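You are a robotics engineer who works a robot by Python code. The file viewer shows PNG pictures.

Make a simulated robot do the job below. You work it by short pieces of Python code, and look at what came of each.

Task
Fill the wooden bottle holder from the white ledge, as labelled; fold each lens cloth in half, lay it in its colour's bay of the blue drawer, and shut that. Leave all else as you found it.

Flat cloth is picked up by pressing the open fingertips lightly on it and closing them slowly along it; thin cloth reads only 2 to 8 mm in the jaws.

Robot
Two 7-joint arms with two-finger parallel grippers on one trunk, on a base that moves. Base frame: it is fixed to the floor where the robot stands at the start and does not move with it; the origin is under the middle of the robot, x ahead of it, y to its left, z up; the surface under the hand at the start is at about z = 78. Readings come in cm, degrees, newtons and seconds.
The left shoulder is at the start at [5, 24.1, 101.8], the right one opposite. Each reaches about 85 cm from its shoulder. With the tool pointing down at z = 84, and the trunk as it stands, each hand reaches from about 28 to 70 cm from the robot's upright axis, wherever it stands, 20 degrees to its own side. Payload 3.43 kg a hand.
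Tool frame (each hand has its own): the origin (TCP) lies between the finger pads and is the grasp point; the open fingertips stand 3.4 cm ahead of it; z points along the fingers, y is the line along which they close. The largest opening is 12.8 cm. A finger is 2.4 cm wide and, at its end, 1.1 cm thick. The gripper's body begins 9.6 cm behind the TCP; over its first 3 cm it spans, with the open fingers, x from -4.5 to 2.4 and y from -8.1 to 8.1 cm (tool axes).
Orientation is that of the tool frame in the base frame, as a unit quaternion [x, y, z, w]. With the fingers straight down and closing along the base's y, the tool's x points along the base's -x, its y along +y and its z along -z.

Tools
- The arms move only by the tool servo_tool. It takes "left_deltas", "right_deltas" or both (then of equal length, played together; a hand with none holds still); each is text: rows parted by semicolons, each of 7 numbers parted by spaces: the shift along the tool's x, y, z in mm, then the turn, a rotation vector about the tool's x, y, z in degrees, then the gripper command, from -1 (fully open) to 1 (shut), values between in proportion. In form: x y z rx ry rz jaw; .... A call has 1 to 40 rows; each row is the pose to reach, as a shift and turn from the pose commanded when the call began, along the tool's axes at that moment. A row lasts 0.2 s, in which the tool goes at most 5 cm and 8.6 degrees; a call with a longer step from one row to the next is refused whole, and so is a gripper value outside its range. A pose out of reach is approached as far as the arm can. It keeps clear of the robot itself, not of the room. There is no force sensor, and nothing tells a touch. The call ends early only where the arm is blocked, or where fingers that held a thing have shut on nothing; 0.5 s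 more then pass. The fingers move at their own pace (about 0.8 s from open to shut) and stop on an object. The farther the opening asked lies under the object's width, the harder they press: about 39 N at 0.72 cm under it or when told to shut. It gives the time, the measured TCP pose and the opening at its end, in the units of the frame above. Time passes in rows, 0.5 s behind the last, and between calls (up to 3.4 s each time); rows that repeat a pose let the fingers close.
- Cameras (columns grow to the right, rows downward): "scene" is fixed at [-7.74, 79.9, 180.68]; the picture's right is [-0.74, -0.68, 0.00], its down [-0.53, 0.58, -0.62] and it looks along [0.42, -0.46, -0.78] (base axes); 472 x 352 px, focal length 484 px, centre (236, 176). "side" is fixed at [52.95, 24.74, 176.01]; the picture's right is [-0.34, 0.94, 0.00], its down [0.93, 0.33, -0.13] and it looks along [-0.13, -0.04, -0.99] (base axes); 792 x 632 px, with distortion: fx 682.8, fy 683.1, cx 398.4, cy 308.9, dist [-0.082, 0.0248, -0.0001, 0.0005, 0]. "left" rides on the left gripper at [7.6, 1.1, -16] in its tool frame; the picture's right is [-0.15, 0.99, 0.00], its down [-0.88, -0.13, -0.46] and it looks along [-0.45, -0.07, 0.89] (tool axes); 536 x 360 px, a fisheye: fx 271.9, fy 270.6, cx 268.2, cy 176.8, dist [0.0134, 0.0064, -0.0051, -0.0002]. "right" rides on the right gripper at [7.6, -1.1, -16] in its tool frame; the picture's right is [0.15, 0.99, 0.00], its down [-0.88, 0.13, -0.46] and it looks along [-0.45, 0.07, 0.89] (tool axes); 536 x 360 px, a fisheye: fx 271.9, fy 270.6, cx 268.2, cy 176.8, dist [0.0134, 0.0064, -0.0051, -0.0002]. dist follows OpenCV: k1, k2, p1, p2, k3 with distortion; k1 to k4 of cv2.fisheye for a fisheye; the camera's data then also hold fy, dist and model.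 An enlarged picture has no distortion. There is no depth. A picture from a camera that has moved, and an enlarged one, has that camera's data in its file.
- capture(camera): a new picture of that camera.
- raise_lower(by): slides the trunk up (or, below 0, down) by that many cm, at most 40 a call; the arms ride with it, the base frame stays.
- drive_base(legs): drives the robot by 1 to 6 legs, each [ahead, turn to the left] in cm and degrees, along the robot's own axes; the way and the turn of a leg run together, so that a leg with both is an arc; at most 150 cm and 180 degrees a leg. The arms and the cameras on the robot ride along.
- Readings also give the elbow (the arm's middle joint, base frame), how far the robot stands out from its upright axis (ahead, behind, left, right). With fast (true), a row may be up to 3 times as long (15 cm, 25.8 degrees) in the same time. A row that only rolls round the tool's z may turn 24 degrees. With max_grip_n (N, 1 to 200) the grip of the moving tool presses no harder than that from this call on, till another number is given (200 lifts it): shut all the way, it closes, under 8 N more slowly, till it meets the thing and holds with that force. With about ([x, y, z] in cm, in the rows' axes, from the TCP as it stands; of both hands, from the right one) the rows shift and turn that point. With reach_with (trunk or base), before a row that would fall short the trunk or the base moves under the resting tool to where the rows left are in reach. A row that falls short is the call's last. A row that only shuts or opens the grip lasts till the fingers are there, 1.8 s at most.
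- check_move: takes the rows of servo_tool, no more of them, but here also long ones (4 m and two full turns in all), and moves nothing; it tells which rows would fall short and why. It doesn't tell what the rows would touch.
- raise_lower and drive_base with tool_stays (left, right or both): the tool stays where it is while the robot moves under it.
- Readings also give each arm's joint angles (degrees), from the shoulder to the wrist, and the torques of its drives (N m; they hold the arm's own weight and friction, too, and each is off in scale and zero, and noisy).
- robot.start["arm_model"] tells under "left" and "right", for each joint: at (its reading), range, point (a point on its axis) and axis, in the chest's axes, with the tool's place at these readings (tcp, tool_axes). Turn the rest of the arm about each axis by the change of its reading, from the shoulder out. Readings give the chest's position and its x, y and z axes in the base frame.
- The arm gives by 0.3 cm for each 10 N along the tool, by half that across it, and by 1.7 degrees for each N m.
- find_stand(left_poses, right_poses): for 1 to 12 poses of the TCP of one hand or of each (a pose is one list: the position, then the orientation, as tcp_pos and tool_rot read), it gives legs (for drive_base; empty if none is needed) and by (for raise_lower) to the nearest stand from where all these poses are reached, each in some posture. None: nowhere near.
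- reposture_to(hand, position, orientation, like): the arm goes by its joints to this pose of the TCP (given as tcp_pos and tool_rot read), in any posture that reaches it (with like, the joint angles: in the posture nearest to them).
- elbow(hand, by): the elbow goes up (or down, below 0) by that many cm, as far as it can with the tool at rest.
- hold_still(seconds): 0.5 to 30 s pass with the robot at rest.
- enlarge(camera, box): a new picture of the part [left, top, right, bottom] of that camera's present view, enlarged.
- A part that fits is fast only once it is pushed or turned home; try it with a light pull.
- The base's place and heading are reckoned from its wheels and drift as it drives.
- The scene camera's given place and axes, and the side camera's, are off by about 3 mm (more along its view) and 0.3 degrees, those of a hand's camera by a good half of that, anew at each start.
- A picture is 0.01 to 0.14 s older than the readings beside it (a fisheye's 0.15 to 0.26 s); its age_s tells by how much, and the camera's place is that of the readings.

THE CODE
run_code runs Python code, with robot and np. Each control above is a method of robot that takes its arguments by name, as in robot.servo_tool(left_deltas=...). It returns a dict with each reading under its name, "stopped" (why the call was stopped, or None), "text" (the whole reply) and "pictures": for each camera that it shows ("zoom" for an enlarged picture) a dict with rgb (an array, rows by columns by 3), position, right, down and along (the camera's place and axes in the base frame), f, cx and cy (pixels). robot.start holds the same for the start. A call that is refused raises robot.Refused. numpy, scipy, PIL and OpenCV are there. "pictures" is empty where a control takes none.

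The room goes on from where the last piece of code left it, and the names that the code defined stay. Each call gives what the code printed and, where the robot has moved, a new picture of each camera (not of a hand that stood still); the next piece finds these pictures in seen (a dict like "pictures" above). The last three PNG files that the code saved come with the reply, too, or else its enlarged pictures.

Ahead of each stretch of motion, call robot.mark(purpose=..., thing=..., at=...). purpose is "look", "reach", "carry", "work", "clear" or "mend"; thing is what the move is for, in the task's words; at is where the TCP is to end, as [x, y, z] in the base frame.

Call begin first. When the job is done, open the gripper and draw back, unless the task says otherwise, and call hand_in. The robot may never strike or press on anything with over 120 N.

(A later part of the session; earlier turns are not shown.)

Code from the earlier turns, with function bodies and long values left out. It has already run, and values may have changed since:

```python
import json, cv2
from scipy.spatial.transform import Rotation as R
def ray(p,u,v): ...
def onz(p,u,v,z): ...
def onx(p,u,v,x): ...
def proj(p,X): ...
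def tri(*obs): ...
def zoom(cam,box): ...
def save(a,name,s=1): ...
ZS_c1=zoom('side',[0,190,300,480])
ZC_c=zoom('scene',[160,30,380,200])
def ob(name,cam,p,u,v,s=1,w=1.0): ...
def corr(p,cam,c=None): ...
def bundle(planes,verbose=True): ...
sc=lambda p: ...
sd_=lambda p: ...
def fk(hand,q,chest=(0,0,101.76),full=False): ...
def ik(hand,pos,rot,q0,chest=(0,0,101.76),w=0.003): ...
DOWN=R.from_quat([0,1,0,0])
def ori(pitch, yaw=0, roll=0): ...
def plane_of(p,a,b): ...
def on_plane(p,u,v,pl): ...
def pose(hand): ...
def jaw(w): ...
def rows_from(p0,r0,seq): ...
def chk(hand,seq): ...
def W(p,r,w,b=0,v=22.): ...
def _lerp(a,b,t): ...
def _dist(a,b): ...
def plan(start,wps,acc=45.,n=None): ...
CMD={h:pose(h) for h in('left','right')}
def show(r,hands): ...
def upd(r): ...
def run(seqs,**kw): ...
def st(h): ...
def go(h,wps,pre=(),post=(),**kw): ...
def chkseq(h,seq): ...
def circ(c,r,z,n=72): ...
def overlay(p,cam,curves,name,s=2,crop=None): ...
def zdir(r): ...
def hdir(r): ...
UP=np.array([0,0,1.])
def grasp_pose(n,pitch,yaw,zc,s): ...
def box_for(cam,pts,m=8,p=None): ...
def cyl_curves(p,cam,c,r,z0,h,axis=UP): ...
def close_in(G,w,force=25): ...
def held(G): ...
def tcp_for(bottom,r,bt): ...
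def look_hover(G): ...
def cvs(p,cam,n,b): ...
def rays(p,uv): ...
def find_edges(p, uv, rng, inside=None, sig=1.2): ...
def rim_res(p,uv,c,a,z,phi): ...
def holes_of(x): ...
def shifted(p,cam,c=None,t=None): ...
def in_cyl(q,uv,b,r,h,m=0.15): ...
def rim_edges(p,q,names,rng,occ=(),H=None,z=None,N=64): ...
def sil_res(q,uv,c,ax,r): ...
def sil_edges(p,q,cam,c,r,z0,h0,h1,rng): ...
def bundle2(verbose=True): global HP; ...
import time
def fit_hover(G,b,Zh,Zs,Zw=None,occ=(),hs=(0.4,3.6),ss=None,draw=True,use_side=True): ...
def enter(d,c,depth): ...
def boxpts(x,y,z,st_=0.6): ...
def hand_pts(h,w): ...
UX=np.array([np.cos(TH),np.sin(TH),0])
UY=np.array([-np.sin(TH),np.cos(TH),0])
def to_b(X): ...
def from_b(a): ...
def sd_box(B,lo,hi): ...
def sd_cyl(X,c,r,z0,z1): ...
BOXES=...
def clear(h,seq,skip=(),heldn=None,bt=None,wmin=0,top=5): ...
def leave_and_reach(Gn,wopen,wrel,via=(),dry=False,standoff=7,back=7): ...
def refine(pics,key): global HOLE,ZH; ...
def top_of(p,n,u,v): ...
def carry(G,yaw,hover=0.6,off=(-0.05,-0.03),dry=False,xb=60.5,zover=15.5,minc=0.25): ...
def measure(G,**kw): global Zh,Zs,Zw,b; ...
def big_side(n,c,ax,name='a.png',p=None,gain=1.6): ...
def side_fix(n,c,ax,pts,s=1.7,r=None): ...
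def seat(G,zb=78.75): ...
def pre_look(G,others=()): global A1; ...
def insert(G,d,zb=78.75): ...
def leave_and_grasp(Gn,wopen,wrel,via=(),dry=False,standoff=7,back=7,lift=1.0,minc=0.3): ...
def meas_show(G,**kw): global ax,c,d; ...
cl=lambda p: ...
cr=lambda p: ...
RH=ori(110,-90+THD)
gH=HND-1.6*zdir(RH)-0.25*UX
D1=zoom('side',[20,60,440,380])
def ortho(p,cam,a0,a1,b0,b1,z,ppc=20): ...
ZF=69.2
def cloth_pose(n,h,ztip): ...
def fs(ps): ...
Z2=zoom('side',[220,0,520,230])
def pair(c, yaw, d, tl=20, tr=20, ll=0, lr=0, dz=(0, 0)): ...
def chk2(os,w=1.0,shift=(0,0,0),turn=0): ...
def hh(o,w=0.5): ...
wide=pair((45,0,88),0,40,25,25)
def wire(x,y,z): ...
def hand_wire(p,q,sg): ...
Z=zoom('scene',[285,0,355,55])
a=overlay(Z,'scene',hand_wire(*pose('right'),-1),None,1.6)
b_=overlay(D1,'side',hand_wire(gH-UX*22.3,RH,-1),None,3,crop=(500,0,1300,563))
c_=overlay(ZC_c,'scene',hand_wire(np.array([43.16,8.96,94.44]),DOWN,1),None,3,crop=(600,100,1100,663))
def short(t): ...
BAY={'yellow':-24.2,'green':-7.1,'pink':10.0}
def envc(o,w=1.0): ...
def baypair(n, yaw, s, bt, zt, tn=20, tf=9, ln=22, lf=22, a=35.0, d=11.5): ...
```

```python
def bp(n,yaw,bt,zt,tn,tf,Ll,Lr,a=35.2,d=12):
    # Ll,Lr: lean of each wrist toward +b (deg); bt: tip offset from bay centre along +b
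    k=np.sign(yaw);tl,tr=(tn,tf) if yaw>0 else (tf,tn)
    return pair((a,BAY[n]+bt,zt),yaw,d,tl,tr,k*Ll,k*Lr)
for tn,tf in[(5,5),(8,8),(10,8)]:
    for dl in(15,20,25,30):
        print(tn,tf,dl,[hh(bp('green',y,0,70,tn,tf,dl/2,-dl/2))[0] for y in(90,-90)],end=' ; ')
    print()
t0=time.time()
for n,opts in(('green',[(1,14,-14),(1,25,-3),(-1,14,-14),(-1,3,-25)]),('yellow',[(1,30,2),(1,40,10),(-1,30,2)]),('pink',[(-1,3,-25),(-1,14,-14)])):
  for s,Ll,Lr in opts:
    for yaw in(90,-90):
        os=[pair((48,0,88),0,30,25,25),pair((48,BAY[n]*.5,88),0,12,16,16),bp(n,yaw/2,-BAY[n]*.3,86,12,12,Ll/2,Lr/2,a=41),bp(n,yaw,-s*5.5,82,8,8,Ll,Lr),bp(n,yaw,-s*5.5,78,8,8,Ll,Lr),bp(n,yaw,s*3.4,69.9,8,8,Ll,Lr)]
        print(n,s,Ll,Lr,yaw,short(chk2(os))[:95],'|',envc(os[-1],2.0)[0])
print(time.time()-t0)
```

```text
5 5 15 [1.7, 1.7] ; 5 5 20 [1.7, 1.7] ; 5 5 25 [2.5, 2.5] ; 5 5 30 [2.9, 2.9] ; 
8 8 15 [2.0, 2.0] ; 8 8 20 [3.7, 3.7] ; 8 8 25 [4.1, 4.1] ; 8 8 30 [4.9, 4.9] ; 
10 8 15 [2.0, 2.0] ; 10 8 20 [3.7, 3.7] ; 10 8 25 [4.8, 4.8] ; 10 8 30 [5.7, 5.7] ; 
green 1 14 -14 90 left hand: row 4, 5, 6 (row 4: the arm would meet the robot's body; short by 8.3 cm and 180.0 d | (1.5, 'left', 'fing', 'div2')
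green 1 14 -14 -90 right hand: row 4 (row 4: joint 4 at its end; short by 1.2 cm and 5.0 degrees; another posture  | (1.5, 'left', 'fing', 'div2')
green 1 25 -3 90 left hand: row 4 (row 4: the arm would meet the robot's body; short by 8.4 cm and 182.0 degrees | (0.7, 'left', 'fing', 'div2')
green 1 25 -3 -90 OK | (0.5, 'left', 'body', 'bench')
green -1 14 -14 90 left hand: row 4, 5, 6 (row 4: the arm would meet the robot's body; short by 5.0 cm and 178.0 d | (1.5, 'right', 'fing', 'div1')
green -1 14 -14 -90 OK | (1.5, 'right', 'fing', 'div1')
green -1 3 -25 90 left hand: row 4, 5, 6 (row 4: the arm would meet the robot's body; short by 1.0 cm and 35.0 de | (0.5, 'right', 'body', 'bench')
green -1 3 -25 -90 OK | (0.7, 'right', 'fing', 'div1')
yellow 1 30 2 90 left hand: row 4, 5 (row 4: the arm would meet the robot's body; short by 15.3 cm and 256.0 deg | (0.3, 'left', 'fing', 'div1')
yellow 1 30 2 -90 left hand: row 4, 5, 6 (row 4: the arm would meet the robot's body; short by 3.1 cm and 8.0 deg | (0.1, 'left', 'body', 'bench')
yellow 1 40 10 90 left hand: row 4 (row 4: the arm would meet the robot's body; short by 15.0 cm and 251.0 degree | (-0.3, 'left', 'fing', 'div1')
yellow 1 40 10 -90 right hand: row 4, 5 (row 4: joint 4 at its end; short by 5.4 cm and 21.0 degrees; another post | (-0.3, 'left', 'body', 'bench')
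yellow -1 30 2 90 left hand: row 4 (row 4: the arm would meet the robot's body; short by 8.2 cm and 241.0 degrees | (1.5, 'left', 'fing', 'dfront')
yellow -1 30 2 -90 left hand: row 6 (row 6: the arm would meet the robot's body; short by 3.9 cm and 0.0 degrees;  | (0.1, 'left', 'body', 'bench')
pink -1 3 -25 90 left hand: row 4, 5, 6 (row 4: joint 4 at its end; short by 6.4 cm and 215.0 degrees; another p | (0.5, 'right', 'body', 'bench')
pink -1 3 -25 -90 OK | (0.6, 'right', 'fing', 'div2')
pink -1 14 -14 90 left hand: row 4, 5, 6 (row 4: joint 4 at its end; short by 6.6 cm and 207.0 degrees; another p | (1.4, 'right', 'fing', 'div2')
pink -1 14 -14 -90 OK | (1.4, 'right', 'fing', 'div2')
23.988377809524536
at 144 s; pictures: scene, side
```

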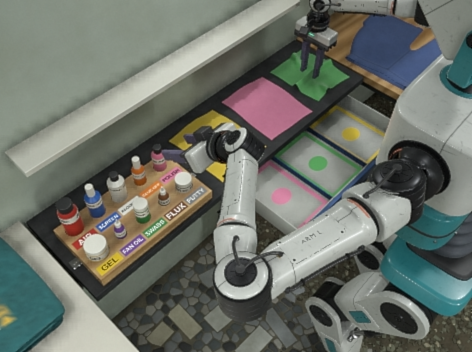

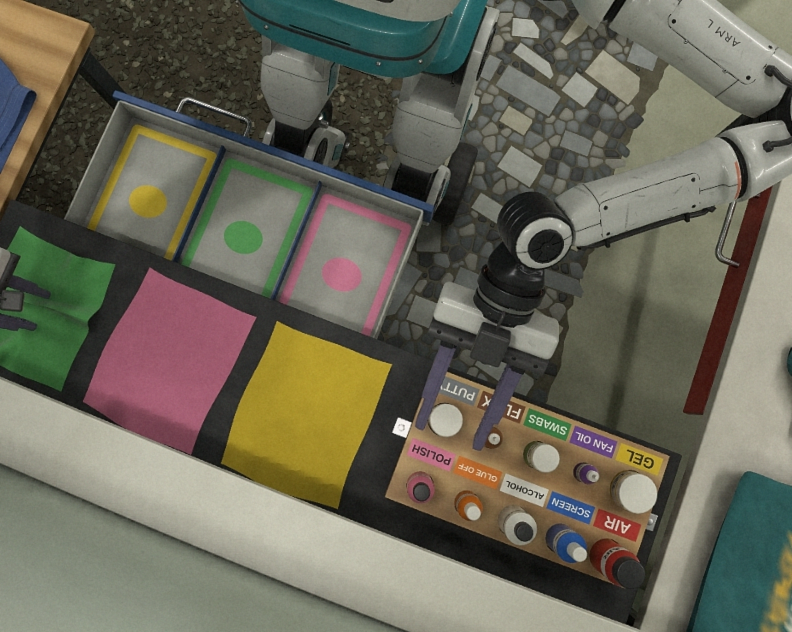

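```python
def rows_from(p0,r0,seq):
    out=[];prev=np.zeros(3)
    for p,r,w in seq:
        d=r0.inv().apply(np.array(p,float)-p0)*10;rv=np.degrees((r0.inv()*r).as_rotvec());m=np.linalg.norm(rv)
        if m>1e-6:
            alt=rv*(m-360)/m
            if np.linalg.norm(alt-prev)<np.linalg.norm(rv-prev): rv=alt
        prev=rv;out.append(' '.join('%.2f'%x for x in np.r_[d,rv])+' %.4f'%jaw(w))
    return '; '.join(out)
def baytest(n,s,Ll,Lr,yaw,tn=8,tf=8,**kw):
    os=[pair((48,0,88),0,30,25,25),pair((48,BAY[n]*.5,88),0,12,16,16),bp(n,yaw/2,-BAY[n]*.3,86,12,12,Ll/2,Lr/2,a=41),bp(n,yaw,-s*5.5,81,tn,tf,Ll,Lr),bp(n,yaw,-s*5.5,78,tn,tf,Ll,Lr),bp(n,yaw,s*3.4,69.9,tn,tf,Ll,Lr)]
    print(n,s,Ll,Lr,yaw,kw,short(chk2(os,**kw))[:95],'|',envc(os[-1],2.0)[0],hh(os[-1])[0])
for s,Ll,Lr in[(1,25,0),(-1,25,0),(1,20,-10)]:
    baytest('yellow',s,Ll,Lr,90)
    baytest('yellow',s,Ll,Lr,90,shift=(0,0,8))
for turn in(-12,-20):
    for yaw in(90,-90):
        for s,Ll,Lr in[(1,22,-3),(-1,14,-14)]: baytest('yellow',s,Ll,Lr,yaw,turn=turn)
for turn,X in[(-8,3),(-8,5),(-12,3),(-15,2),(-15,5),(0,8)]:
    sh=(X*np.cos(np.radians(turn)),X*np.sin(np.radians(turn)),0)
    print(turn,X,[ (tl,tr,short(chk2([pair((48,-14,84),0,30,25,25),pair((59.2,-29.25,78.15),0,12,tl,tr)],shift=sh,turn=turn))[:90]) for tl,tr in[(22,12),(32,5)]])
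```

```text
yellow 1 25 0 90 {} left hand: row 4, 5, 6 (row 4: the arm would meet the robot's body; short by 4.1 cm and 10.0 de | (0.7, 'left', 'fing', 'div1') 4.1
yellow 1 25 0 90 {'shift': (0, 0, 8)} left hand: row 4, 5, 6 (row 4: the arm would meet the robot's body; short by 5.2 cm and 13.0 de | (0.7, 'left', 'fing', 'div1') 4.1
yellow -1 25 0 90 {} left hand: row 6 (row 6: the arm would meet the robot's body; short by 1.0 cm and 0.0 degrees;  | (1.6, 'left', 'fing', 'dfront') 4.1
yellow -1 25 0 90 {'shift': (0, 0, 8)} left hand: row 6 (row 6: the arm would meet the robot's body; short by 1.0 cm and 0.0 degrees;  | (1.6, 'left', 'fing', 'dfront') 4.1
yellow 1 20 -10 90 {} left hand: row 4, 5, 6 (row 4: the arm would meet the robot's body; short by 6.3 cm and 15.0 de | (1.0, 'left', 'fing', 'div1') 4.9
yellow 1 20 -10 90 {'shift': (0, 0, 8)} left hand: row 4, 5, 6 (row 4: the arm would meet the robot's body; short by 7.5 cm and 19.0 de | (1.0, 'left', 'fing', 'div1') 4.9
yellow 1 22 -3 90 {'turn': -12} OK | (0.9, 'left', 'fing', 'div1') 4.1
yellow -1 14 -14 90 {'turn': -12} left hand: row 6 (row 6: the arm would meet the robot's body; short by 0.5 cm and 0.0 degrees;  | (0.8, 'right', 'fing', 'dR') 4.7
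yellow 1 22 -3 -90 {'turn': -12} OK | (0.9, 'left', 'fing', 'div1') 4.1
yellow -1 14 -14 -90 {'turn': -12} left hand: row 6 (row 6: the arm would meet the robot's body; short by 1.5 cm and 0.0 degrees;  | (0.8, 'right', 'fing', 'dR') 4.7
yellow 1 22 -3 90 {'turn': -20} OK | (0.9, 'left', 'fing', 'div1') 4.1
yellow -1 14 -14 90 {'turn': -20} OK | (0.8, 'right', 'fing', 'dR') 4.7
yellow 1 22 -3 -90 {'turn': -20} OK | (0.9, 'left', 'fing', 'div1') 4.1
yellow -1 14 -14 -90 {'turn': -20} OK | (0.8, 'right', 'fing', 'dR') 4.7
-8 3 [(22, 12, 'left hand: row 2 (row 2: the arm is stretched; short by 1.2 cm and 0.0 degrees; the last p'), (32, 5, 'OK')]
-8 5 [(22, 12, 'OK'), (32, 5, 'OK')]
-12 3 [(22, 12, 'OK'), (32, 5, 'OK')]
-15 2 [(22, 12, 'OK'), (32, 5, 'OK')]
-15 5 [(22, 12, 'OK'), (32, 5, 'OK')]
0 8 [(22, 12, "left hand: row 2 (row 2: the arm would meet the robot's body; short by 3.3 cm and 0.0 degr"), (32, 5, 'OK')]
at 144 s; pictures: scene, side
```

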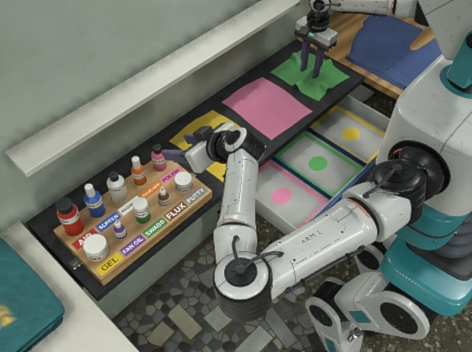

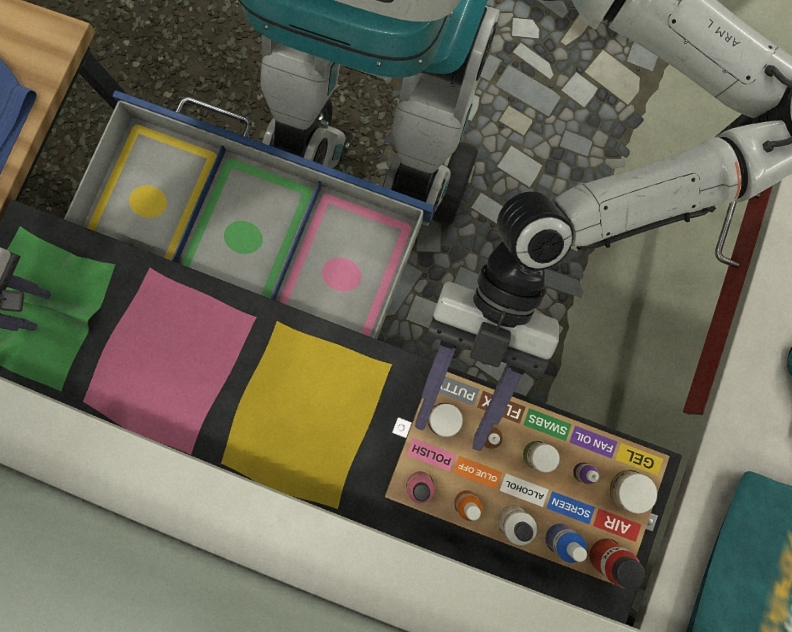

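```python
def okc(os,**kw):
    t=chk2(os,**kw)
    if 'every' in t: return 'OK'
    import re;m=re.search(r'(left|right) hand would fall short: row ([\d, ]+) \(row \d+: ([^;]*); short by ([\d.]+)',t);return '%s r%s %s %s'%(m[1][0],m[2].replace(' ',''),m[3][-9:],m[4]) if m else t[:60]
def bayos(n,s,Ll,Lr,yaw,tn=8,tf=8):
    return [pair((48,0,88),0,30,25,25),pair((48,BAY[n]*.5,88),0,12,16,16),bp(n,yaw/2,-BAY[n]*.3,86,12,12,Ll/2,Lr/2,a=41),bp(n,yaw,-s*5.5,81,tn,tf,Ll,Lr),bp(n,yaw,-s*5.5,78,tn,tf,Ll,Lr),bp(n,yaw,s*3.4,69.9,tn,tf,Ll,Lr)]
for turn,X in[(-9,3),(-12,3),(-14,1.5)]:
    kw=dict(shift=(X*np.cos(np.radians(turn/2)),X*np.sin(np.radians(turn/2)),0),turn=turn);print('--',turn,X)
    for n,c,opts in[('green',(59.2,-29.25,78.15),[(22,12),(28,6)]),('pink',(59.1,-7.6,78.15),[(16,16)]),('yellow',(59.05,14,78.15),[(12,22),(5,32)])]:
        print(' pinch',n,[(tl,tr,okc([pair((48,c[1]*0.5,84),0,30,25,25),pair(c,0,12,tl,tr)],**kw)) for tl,tr in opts])
    for n,opts in(('green',[(1,22,-3),(-1,3,-22),(-1,12,-12)]),('yellow',[(1,22,-3),(1,27,4)]),('pink',[(-1,3,-22),(-1,-4,-27)])):
        print(' bay',n,[(s,Ll,Lr,yaw,okc(bayos(n,s,Ll,Lr,yaw,5,7),**kw)) for s,Ll,Lr in opts for yaw in(90,-90)])
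```

```text
-- -9 3
 pinch green [(22, 12, "l r2 ot's body 0.7"), (28, 6, 'OK')]
 pinch pink [(16, 16, 'OK')]
 pinch yellow [(12, 22, 'OK'), (5, 32, 'OK')]
 bay green [(1, 22, -3, 90, 'OK'), (1, 22, -3, -90, 'OK'), (-1, 3, -22, 90, 'OK'), (-1, 3, -22, -90, 'OK'), (-1, 12, -12, 90, 'OK'), (-1, 12, -12, -90, 'OK')]
 bay yellow [(1, 22, -3, 90, 'OK'), (1, 22, -3, -90, 'OK'), (1, 27, 4, 90, 'OK'), (1, 27, 4, -90, 'OK')]
 bay pink [(-1, 3, -22, 90, 'l r4,5,6 shoulder) 8.8'), (-1, 3, -22, -90, 'OK'), (-1, -4, -27, 90, 'l r4,5,6 shoulder) 9.6'), (-1, -4, -27, -90, 'OK')]
-- -12 3
 pinch green [(22, 12, 'OK'), (28, 6, 'OK')]
 pinch pink [(16, 16, 'OK')]
 pinch yellow [(12, 22, "r r2 ot's body 1.6"), (5, 32, 'OK')]
 bay green [(1, 22, -3, 90, 'OK'), (1, 22, -3, -90, 'OK'), (-1, 3, -22, 90, 'OK'), (-1, 3, -22, -90, 'OK'), (-1, 12, -12, 90, 'OK'), (-1, 12, -12, -90, 'OK')]
 bay yellow [(1, 22, -3, 90, 'OK'), (1, 22, -3, -90, 'OK'), (1, 27, 4, 90, 'OK'), (1, 27, 4, -90, 'OK')]
 bay pink [(-1, 3, -22, 90, 'l r3,4,5,6 shoulder) 0.7'), (-1, 3, -22, -90, 'OK'), (-1, -4, -27, 90, 'l r3,4,5,6 shoulder) 1.5'), (-1, -4, -27, -90, 'OK')]
-- -14 1.5
 pinch green [(22, 12, 'OK'), (28, 6, 'OK')]
 pinch pink [(16, 16, 'OK')]
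 pinch yellow [(12, 22, "r r2 ot's body 4.0"), (5, 32, "r r2 ot's body 2.5")]
 bay green [(1, 22, -3, 90, 'OK'), (1, 22, -3, -90, 'OK'), (-1, 3, -22, 90, 'OK'), (-1, 3, -22, -90, 'OK'), (-1, 12, -12, 90, 'OK'), (-1, 12, -12, -90, 'OK')]
 bay yellow [(1, 22, -3, 90, 'OK'), (1, 22, -3, -90, 'OK'), (1, 27, 4, 90, 'OK'), (1, 27, 4, -90, 'OK')]
 bay pink [(-1, 3, -22, 90, 'l r4,5,6 shoulder) 9.9'), (-1, 3, -22, -90, 'OK'), (-1, -4, -27, 90, 'l r3,4,5,6 shoulder) 0.9'), (-1, -4, -27, -90, 'OK')]
at 144 s; pictures: scene, side
```

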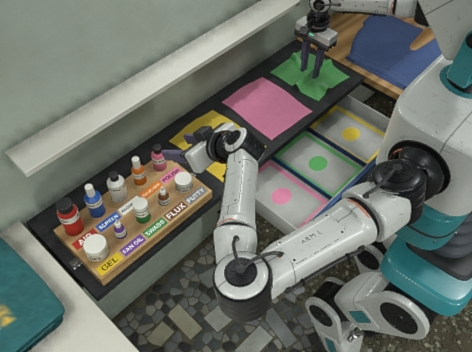

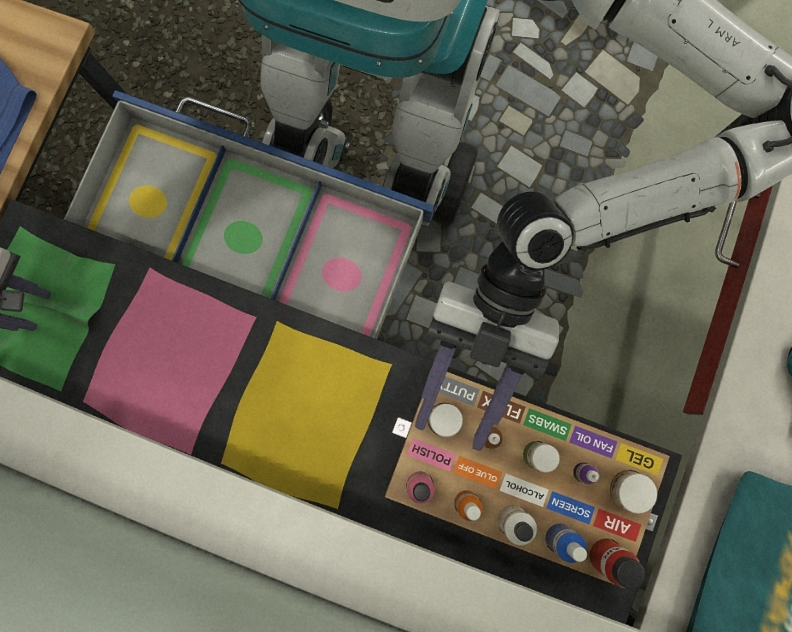

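```python
og=pair((59.2,-29.25,78.15),0,12,27,7)
p,q=CMD['right'];pr=og['right'][0]+UP*3.6-UX*0.5
sr=plan(st('right'),[W(p+UP*3.8,q,4.5,b=2,v=10),W(pr,og['right'][1],5,v=10)])
pl_=np.array([46,6,90.])
sl=plan(st('left'),[W((48,24,96),ori(50,10),5.5,b=8),W(pl_,R.from_euler('z',10,degrees=True)*og['left'][1],5)])
print(len(sr),len(sl));clear('right',sr);clear('left',sl)
n_=max(len(sr),len(sl));pad=lambda s,n:list(s)+[s[-1]]*(n-len(s))
t=robot.check_move(left_deltas=rows_from(*CMD['left'],pad(sl,n_)),right_deltas=rows_from(*CMD['right'],pad(sr,n_)))['text'];print(t);assert 'every' in t
robot.mark(purpose='reach',thing='green lens cloth',at=og['left'][0].round(1).tolist())
r=run({'left':sl,'right':sr})
r=robot.drive_base(legs=[[3.5,-10]],tool_stays='right');upd(r);print(r['text'])
for h in CMD: CMD[h]=pose(h)
```

```text
7 20
clearance [(('fing', 'bench'), (0.26, 0)), (('body', 'ledge'), (0.45, 3)), (('fing', 'rtable'), (4.87, 6)), (('fing', 'ledge'), (6.23, 4)), (('cam', 'ledge'), (6.8, 0))]
clearance [(('fing', 'flux'), (8.03, 0)), (('fing', 'bench'), (8.53, 19)), (('fing', 'putty'), (9.19, 3)), (('fing', 'glue'), (9.97, 0)), (('fing', 'polish'), (10.2, 0))]
every row is in reach
t=148.5 | left p=[45.94  5.95 90.08] err=[-0.06 -0.05  0.08] ang=0.23 open=4.99 q=[63, 36, -62, 105, -99, 80, -20] | right p=[ 58.01 -36.69  85.3 ] err=[0.001 0.087 0.066] ang=0.24 open=4.85 q=[80, 44, -82, 57, -90, 85, -76] chest 114.73 
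clock: 151.0
left_tcp_pos: [49.9, -2.55, 90.09]
left_tool_rot: [-0.679, 0.696, -0.162, -0.169]
left_opening: 4.99
left_joint angles: [62.8, 36.2, -62.0, 105.0, -99.3, 80.2, -20.0]
left_joint torques: [11.23, 0.69, 5.34, 2.82, 0.24, -0.86, -0.04]
left_elbow: [39.0, 35.1, 103.6]
right_tcp_pos: [58.03, -36.94, 85.34]
right_tool_rot: [0.715, 0.697, 0.042, -0.044]
right_opening: 4.85
right_joint angles: [80.4, 31.8, -82.3, 54.3, -91.3, 86.0, -76.9]
right_joint torques: [16.36, 1.05, 6.64, 0.34, 0.35, 0.05, -0.01]
right_elbow: [28.3, -44.1, 110.4]
trunk travel left (down, up): [-31.9, 8.3]
robot x, y, heading: [3.6, -0.09, -10.2]
stands out: [67.0, 28.0, 48.0, 45.0]
chest position: [3.61, -0.27, 114.73]
chest axes: [[0.9845, -0.1754, 0.0], [0.1754, 0.9845, 0.0], [0.0, 0.0, 1.0]]
at 151 s; pictures: scene, right, left, side
```

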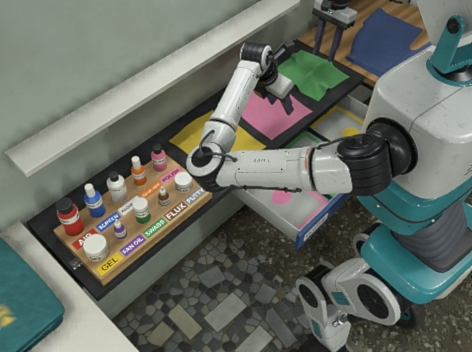

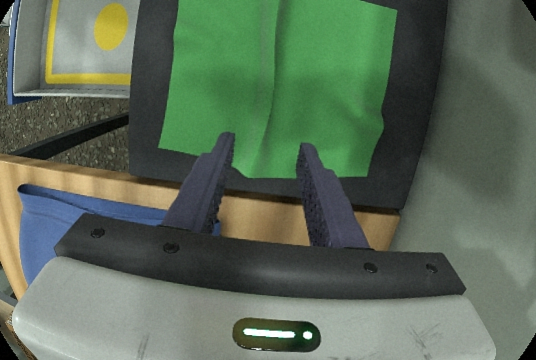

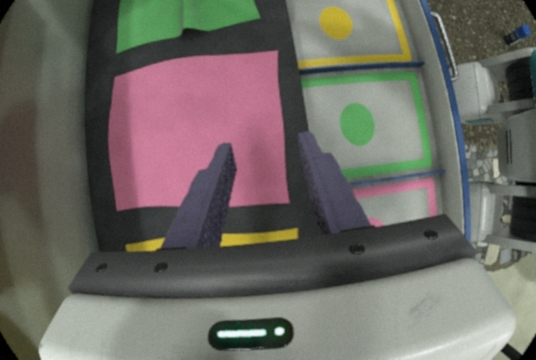

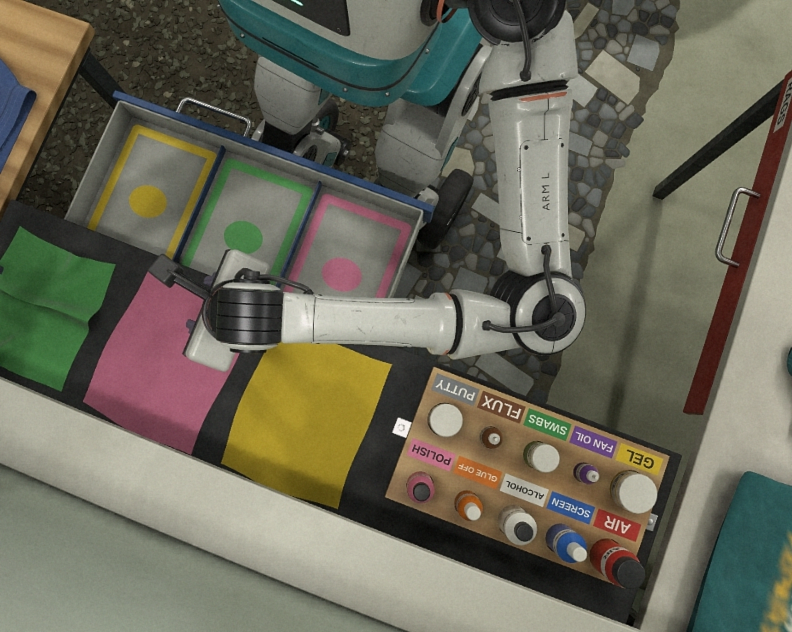

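```python
La=zoom('left',[95,35,310,225]);Lb=zoom('left',[295,0,460,200]);Ra=zoom('right',[140,0,410,200]);Rb=zoom('right',[0,0,150,110]);Sg=zoom('side',[0,210,160,400]);Cg=zoom('scene',[262,40,357,110])
def blob(p,cam,X,z,col,rad=4):
    a,b_=to_b(np.array(X))[:2];ppc=20;im=ortho(p,cam,a-rad,a+rad,b_-rad,b_+rad,z,ppc).astype(float);hsv=cv2.cvtColor(im.astype(np.uint8),cv2.COLOR_RGB2HSV)
    m=(hsv[...,1]>70).astype(np.uint8);n,lab,stt,cen=cv2.connectedComponentsWithStats(m);k=lab[int(rad*ppc),int(rad*ppc)]
    return np.array([a+rad-cen[k][1]/ppc,b_+rad-cen[k][0]/ppc]),stt[k,4]/ppc**2
DOT={n:from_b([37.28,BAY[n],ZF]) for n in BAY}
for n in DOT: print(n,'side',blob(D1,'side',DOT[n],ZF,n))
print('left yellow',blob(Lb,'left',DOT['yellow'],ZF,0),'left green',blob(Lb,'left',DOT['green'],ZF,0),'right yellow',blob(Rb,'right',DOT['yellow'],ZF,0))
save(np.hstack([ortho(La,'left',44,74,-20,6,77.95,20),ortho(ZS_c1,'side',44,74,-20,6,77.95,20)]),'a.png')
save(np.hstack([ortho(Ra,'right',46,72,-41,-17,77.95,22),ortho(Sg,'side',46,72,-41,-17,77.95,22),ortho(Cg,'scene',46,72,-41,-17,77.95,22)]),'b.png')
save(Cg['rgb'],'c.png',2)
```

```text
yellow side (array([ 37.284, -24.248]), np.float64(27.935))
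green side (array([37.282, -7.12 ]), np.float64(26.6425))
pink side (array([37.278, 10.   ]), np.float64(26.31))
left yellow (array([ 37.269, -24.038]), np.float64(27.5675)) left green (array([37.31 , -6.973]), np.float64(26.335)) right yellow (array([ 36.798, -24.36 ]), np.float64(27.9775))
at 151 s; pictures: a.png, b.png, c.png
```

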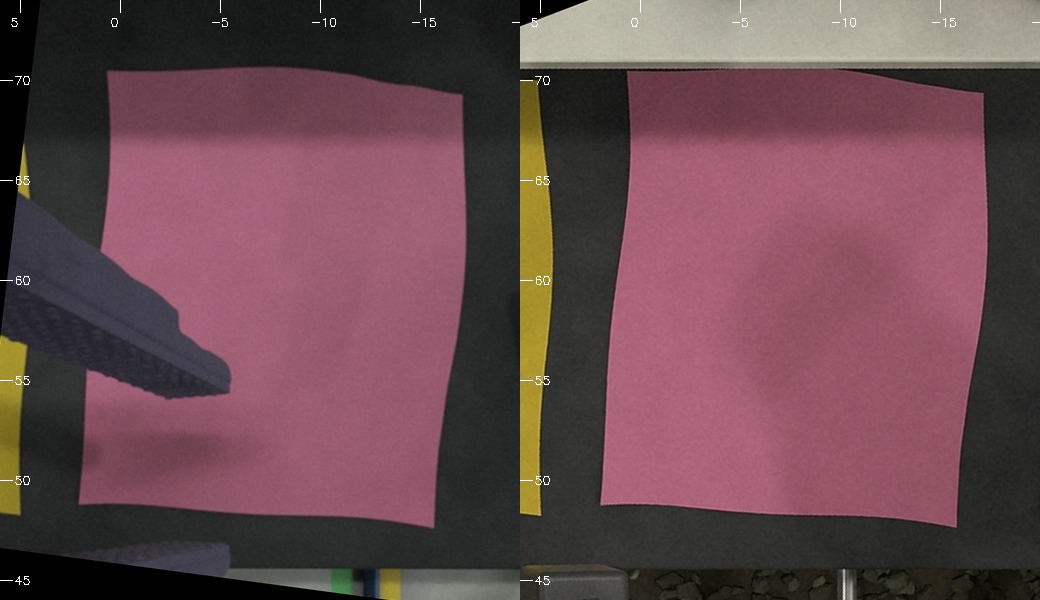

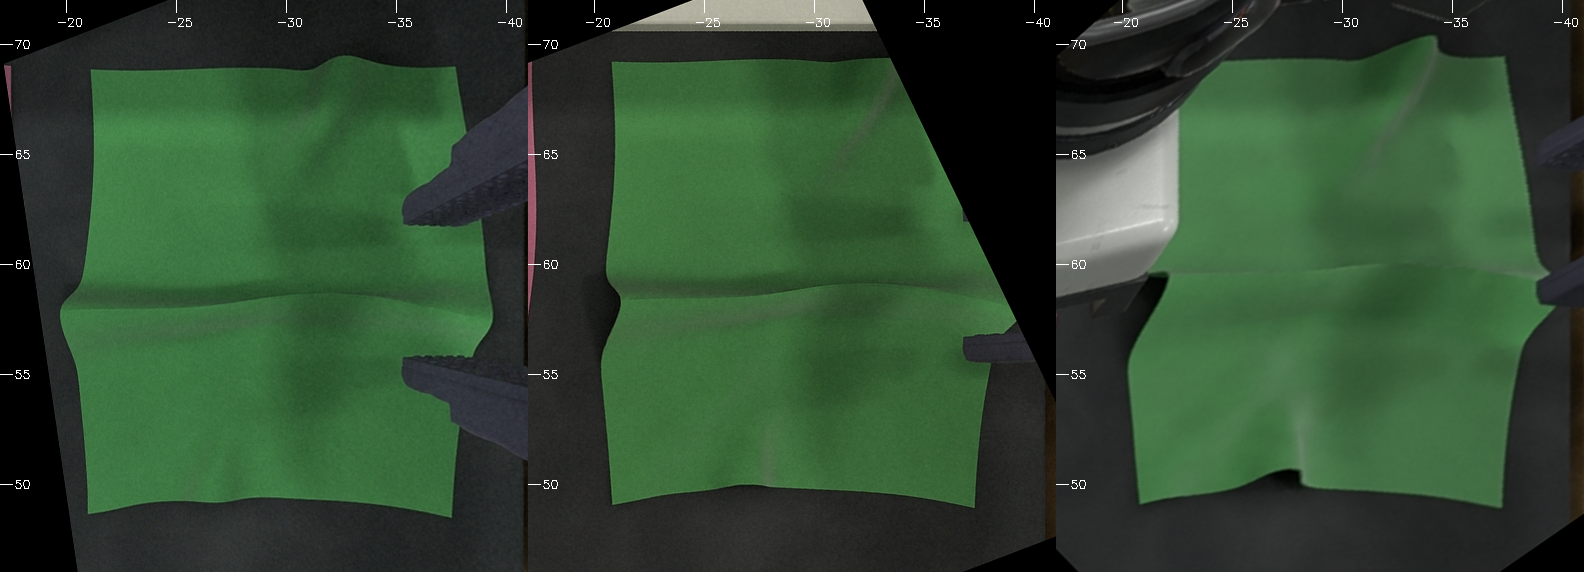

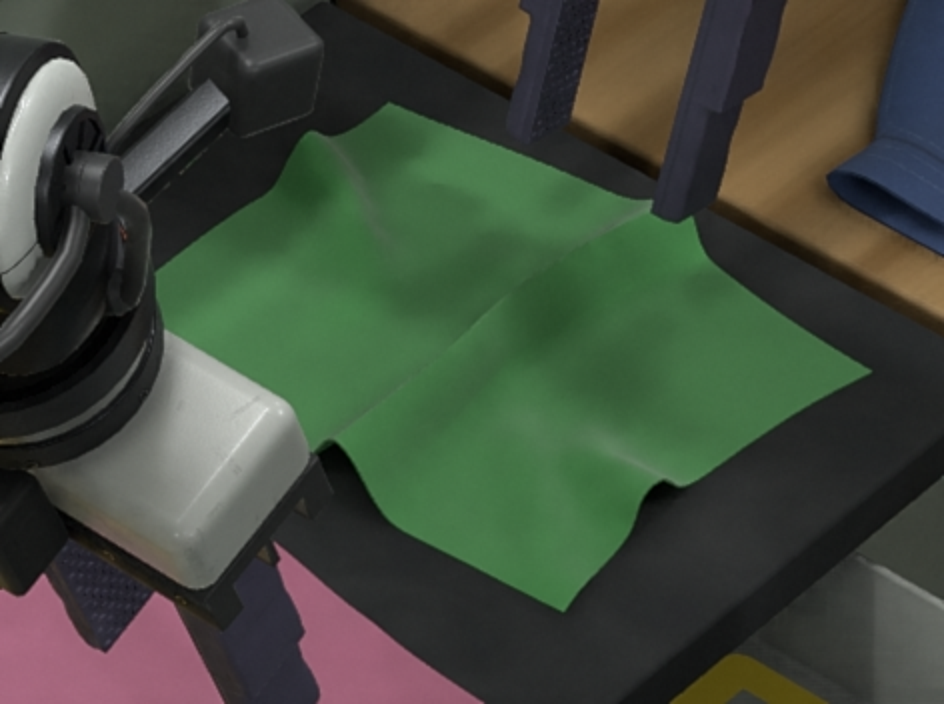

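```python
def U(a,b,z,yaw=0,d=12,tl=16,tr=16,ll=0,lr=0,w=0,zl=0,zr=0): return np.array([a,b,z,yaw,d,tl,tr,ll,lr,w,zl,zr],float)
def upose(u): return pair(u[:3],u[3],u[4],u[5],u[6],u[7],u[8],(u[10],u[11]))
def udist(u,v):
    A,B=upose(u),upose(v);return max(max(np.linalg.norm(A[h][0]-B[h][0]),np.degrees((A[h][1].inv()*B[h][1]).magnitude())*0.58) for h in A)+1e-6
def plan2(u0,keys,acc=30.):
    # keys: (u, blend, speed)
    N=[u0]+[k[0] for k in keys];pts=[u0];vs=[0.];cur=u0
    def line(a,b,v):
        for t in np.linspace(0,1,max(2,int(udist(a,b)/0.3))+1)[1:]: pts.append(a+(b-a)*t);vs.append(v)
    for i,(b_,bl,v) in enumerate(keys):
        a=N[i]
        if bl>0 and i+1<len(keys):
            c=N[i+2];L1=udist(a,b_);L2=udist(b_,c)
            f1=min(bl/L1,0.5 if(i>0 and keys[i-1][1]>0) else .95);f2=min(bl/L2,0.5 if keys[i+1][1]>0 else .95)
            s=b_+(a-b_)*f1;e=b_+(c-b_)*f2;line(cur,s,v)
            for t in np.linspace(0,1,max(4,int((f1*L1+f2*L2)/0.3))+1)[1:]:
                pts.append((1-t)**2*s+2*t*(1-t)*b_+t*t*e);vs.append(v+(keys[i+1][2]-v)*t)
            cur=e
        else: line(cur,b_,v);cur=b_;vs[-1]=0 if i+1==len(keys) else 1.5
    ds=np.array([udist(pts[i],pts[i+1]) for i in range(len(pts)-1)]);vs=np.array(vs)
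    for i in range(len(ds)): vs[i+1]=min(vs[i+1],np.sqrt(vs[i]**2+2*acc*ds[i]))
    for i in range(len(ds))[::-1]: vs[i]=min(vs[i],np.sqrt(vs[i+1]**2+2*acc*.7*ds[i]))
    T=np.r_[0,np.cumsum(2*ds/np.maximum(vs[:-1]+vs[1:],1e-3))];n=max(1,int(np.ceil(T[-1]/0.2)));P_=np.array(pts)
    return [np.array([np.interp(t,T,P_[:,j]) for j in range(P_.shape[1])]) for t in np.linspace(0,T[-1],n+1)[1:]]
def useq(us): 
    os=[upose(u) for u in us];return {h:[(o[h][0],o[h][1],u[9]) for o,u in zip(os,us)] for h in('left','right')}
def check_both(S,skip=(),wmin=0.4):
    n=max(len(s) for s in S.values());S={h:pad(s,n) for h,s in S.items()};ix=range(n) if n<=40 else [int(i) for i in np.linspace(0,n-1,40)]
    t=robot.check_move(**{h+'_deltas':rows_from(*CMD[h],[s[i] for i in ix]) for h,s in S.items()})['text'];print(n,t[:260])
    c=min(clear(h,S[h],skip=skip,wmin=wmin,top=3) for h in S)
    m=min((hh({h:S[h][i][:2] for h in S},max(S['left'][i][2],wmin))+(i,)) for i in range(n));print('hand-hand',m)
    return 'every' in t and c>0.25 and m[0]>1.0
ug=U(59.15,-29.5,77.98,-0.3,12,27,7,w=4.4);og=upose(ug)
pl_,ql_=og['left'];pr_,qr_=og['right']
sl=plan(st('left'),[W(pl_+UP*3.2-UX*1.5+UY*3,ql_,4.4,b=3),W(pl_+UP*2.0,ql_,4.4,b=1,v=12),W(pl_,ql_,4.4,v=3)])
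sr=plan(st('right'),[W(pr_+UP*2.2,qr_,4.4,b=1,v=6),W(pr_,qr_,4.4,v=3)]);sr=[st('right')]*(len(sl)-len(sr))+sr
S={'left':sl,'right':sr}
if check_both(S,skip=[('fing','bench')]):
    robot.mark(purpose='reach',thing='green lens cloth',at=pl_.round(1).tolist())
    r=run(S);Z=zoom('scene',[255,25,365,110])
```

```text
12 every row is in reach
clearance [(('body', 'ledge'), (2.1, 7)), (('cam', 'ledge'), (6.83, 9)), (('fing', 'ledge'), (7.92, 6))]
clearance [(('body', 'ledge'), (2.35, 0)), (('fing', 'rtable'), (4.01, 11)), (('fing', 'ledge'), (6.65, 0))]
hand-hand (4.2, 'cam', 'cam', 9)
t=154.6 | left p=[ 58.78 -23.1   81.71] err=[ 0.02  -0.019  0.292] ang=0.18 open=4.37 q=[70, -10, -68, 36, -104, 67, -42] | right p=[ 58.43 -36.98  81.67] err=[0.009 0.055 0.206] ang=0.37 open=4.34 q=[77, 30, -83, 50, -92, 82, -79] chest 114.73
at 155 s; pictures: scene, right, left, side, 456_zoom.png
```

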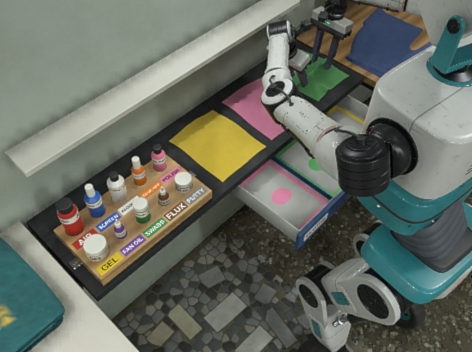

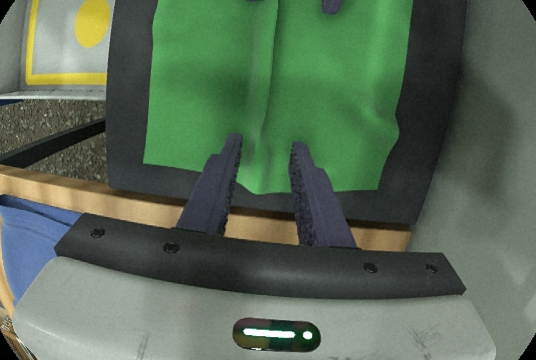

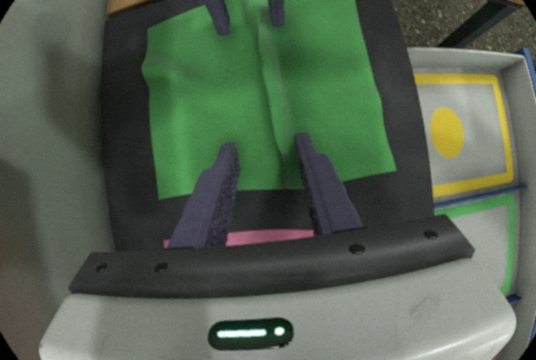

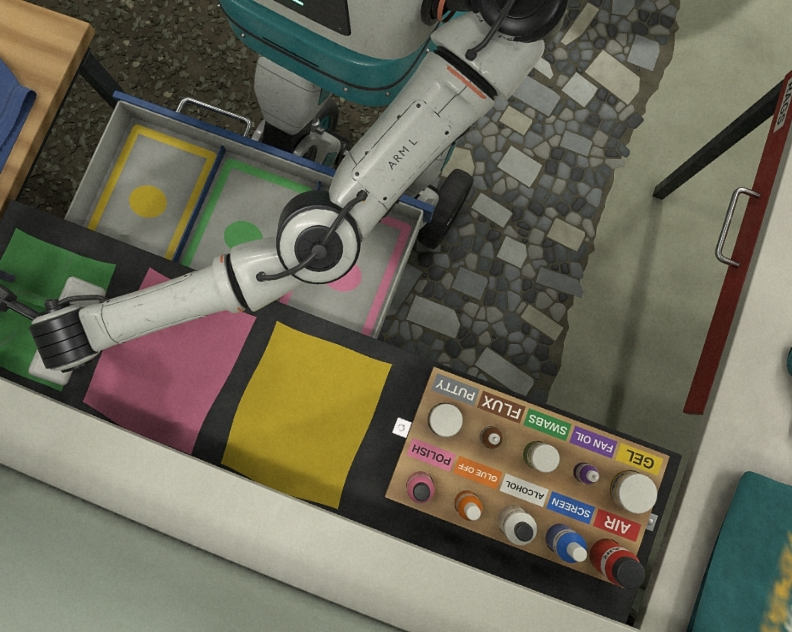

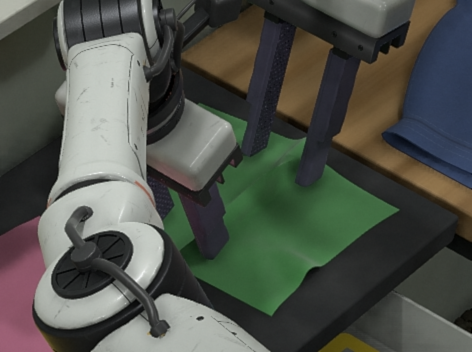

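```python
def pinch(u):
    us=[]
    for w in list(np.arange(u[9]-0.55,1.25,-0.55))+[0]:
        v=u.copy();v[9]=w;us.append(v)
    return run(useq(us),max_grip_n=18),us[-1]
robot.mark(purpose='work',thing='green lens cloth',at=og['right'][0].round(1).tolist())
r,ug=pinch(ug)
Z=zoom('scene',[255,25,365,110]);Z2=zoom('left',[150,0,410,220]);Z3=zoom('right',[130,0,410,220])
```

```text
t=159.2 | left p=[ 58.72 -23.21  81.76] err=[-0.04  -0.129  0.342] ang=0.59 open=0.24 q=[70, -10, -69, 37, -104, 66, -42] | right p=[ 58.34 -36.89  81.75] err=[-0.081  0.145  0.286] ang=0.16 open=0.22 q=[77, 30, -83, 50, -92, 82, -79] chest 114.73
at 159 s; pictures: scene, right, left, side, 459_zoom.png, 460_zoom.png, 461_zoom.png
```

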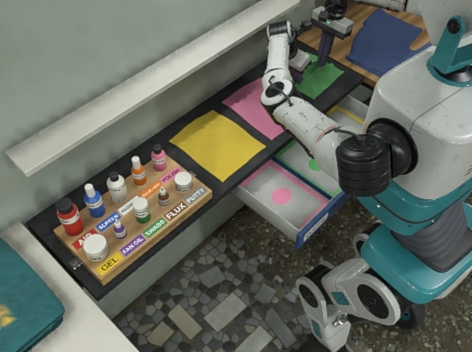

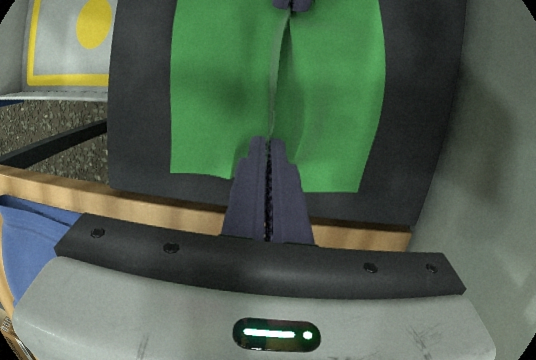

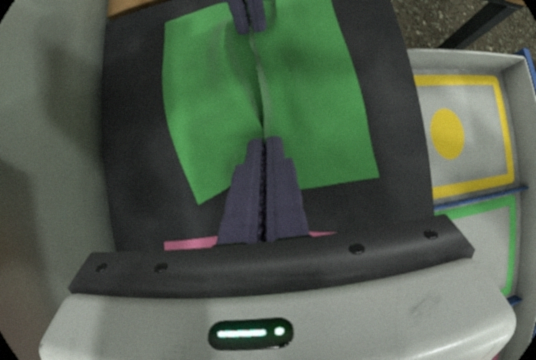

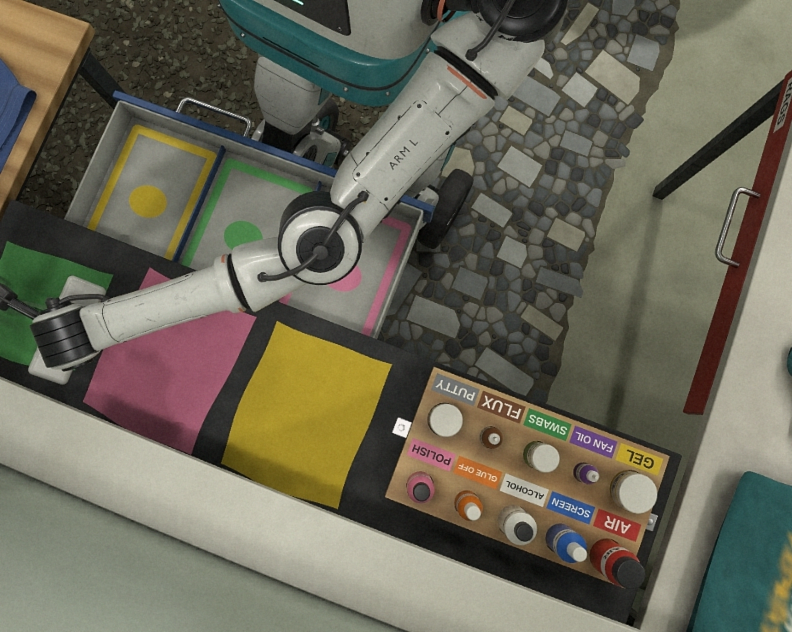

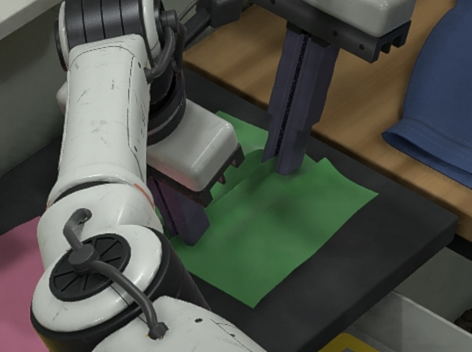

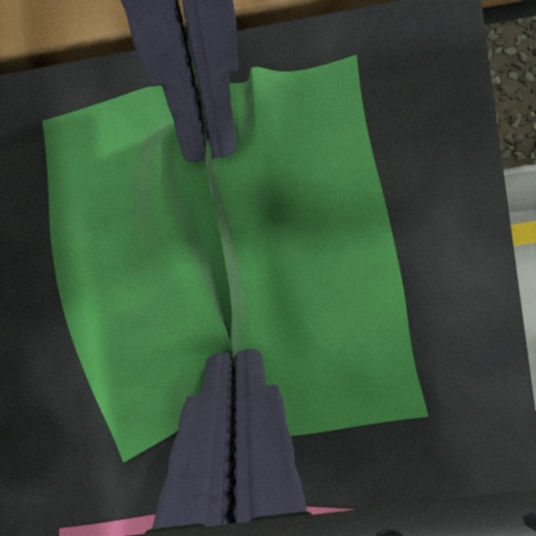

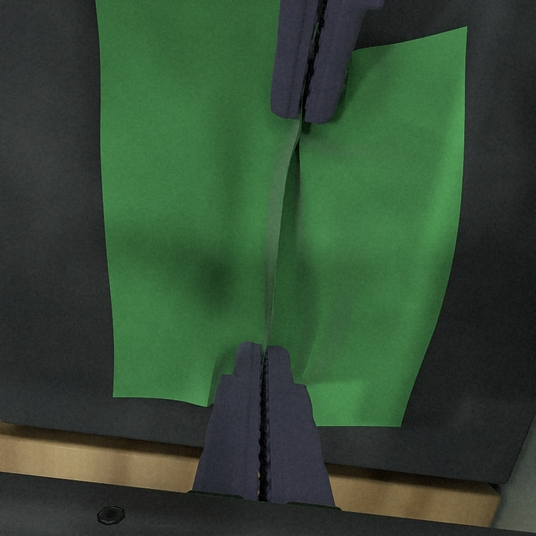

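```python
save(np.hstack([ortho(Z2,'left',46,72,-41,-17,78.0,22),ortho(Z3,'right',46,72,-41,-17,78.0,22)]),'a.png')
# yaw -90: right hand near; local +x = -b, so a lean toward +b is negative
keys=[(U(56.5,-29,82.0,-2,11.7,25,8),3,10),(U(50,-24,87.2,-12,11.7,21,10,-2,2),6,16),(U(39,-9,87.2,-60,11.7,11,8,-10,9),6,16),(U(35.2,-1.8,82.0,-90,11.7,7,6,-10,14),0,14)]
us=plan2(ug,keys);S=useq(us);ok=check_both(S,skip=[('fing','bench')])
```

```text
23 every row is in reach
clearance [(('body', 'ledge'), (2.45, 2)), (('cam', 'ledge'), (6.93, 0)), (('body', 'wall'), (8.55, 0))]
clearance [(('body', 'ledge'), (3.33, 2)), (('fing', 'rtable'), (4.06, 0)), (('fing', 'dfront'), (6.87, 22))]
hand-hand (1.0, 'cam', 'cam', 9)
at 159 s; pictures: scene, side, a.png
```

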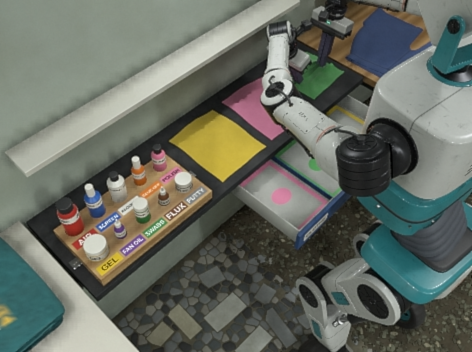

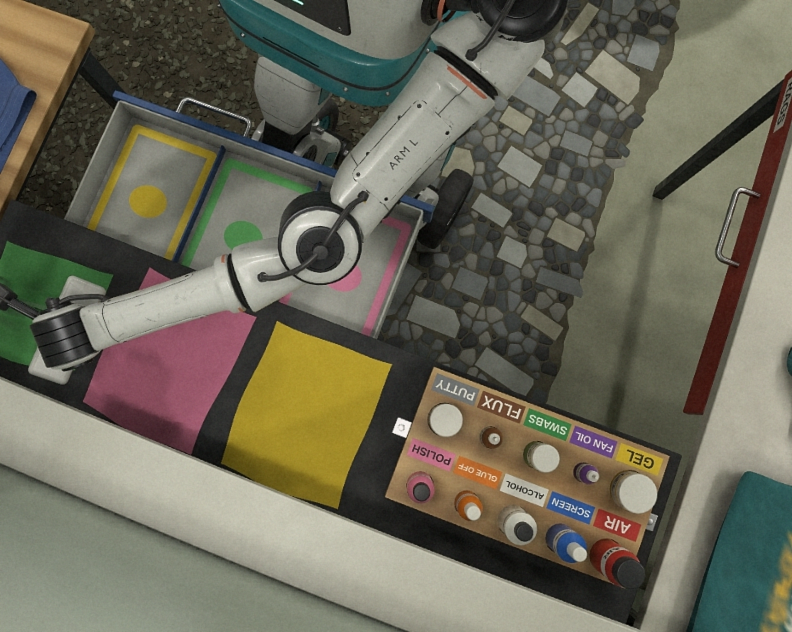

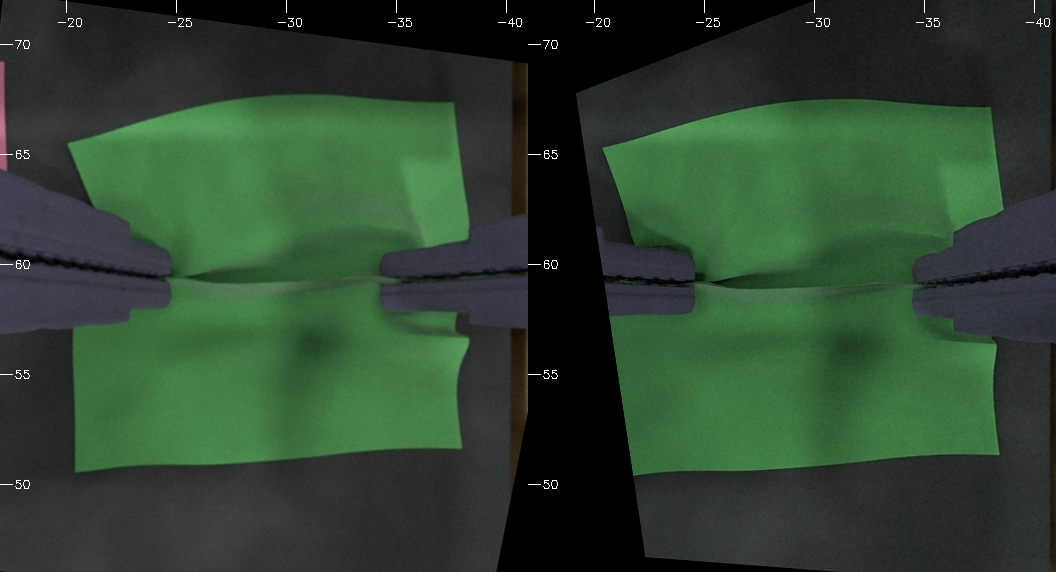

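```python
keys=[(U(56.5,-29,82.5,-2,11.6,26,8,-2,2),3,9),(U(50,-25,88.3,-12,11.6,23,10,-7,7),5,15),(U(38.5,-10,88.0,-65,11.6,13,9,-11,12),5,15),(U(35.2,-2.5,83.5,-90,11.6,8,6,-10,14),0,13)]
us=plan2(ug,keys);S=useq(us)
if check_both(S,skip=[('fing','bench')]):
    robot.mark(purpose='work',thing='green lens cloth',at=S['right'][8][0].round(1).tolist())
    r=run(S);ug=us[-1]
    Z=zoom('scene',[265,95,375,200]);Z2=zoom('left',[110,0,430,240]);Z3=zoom('right',[110,0,430,240])
```

```text
24 every row is in reach
clearance [(('body', 'ledge'), (2.55, 2)), (('cam', 'ledge'), (6.95, 0)), (('body', 'wall'), (8.57, 0))]
clearance [(('body', 'ledge'), (3.02, 2)), (('fing', 'rtable'), (4.06, 0)), (('cam', 'ledge'), (6.99, 0))]
hand-hand (3.0, 'body', 'cam', 22)
t=164.3 | left p=[41.39 -2.69 86.93] err=[-0.039  0.016 -0.011] ang=0.37 open=0.24 q=[70, 29, -76, 109, -97, 90, -94] | right p=[29.09 -3.85 86.88] err=[0.114 0.021 0.005] ang=0.25 open=0.19 q=[74, 21, -89, 134, -114, 85, 104] chest 114.77
at 165 s; pictures: scene, right, left, side, 467_zoom.png, 468_zoom.png, 469_zoom.png
```

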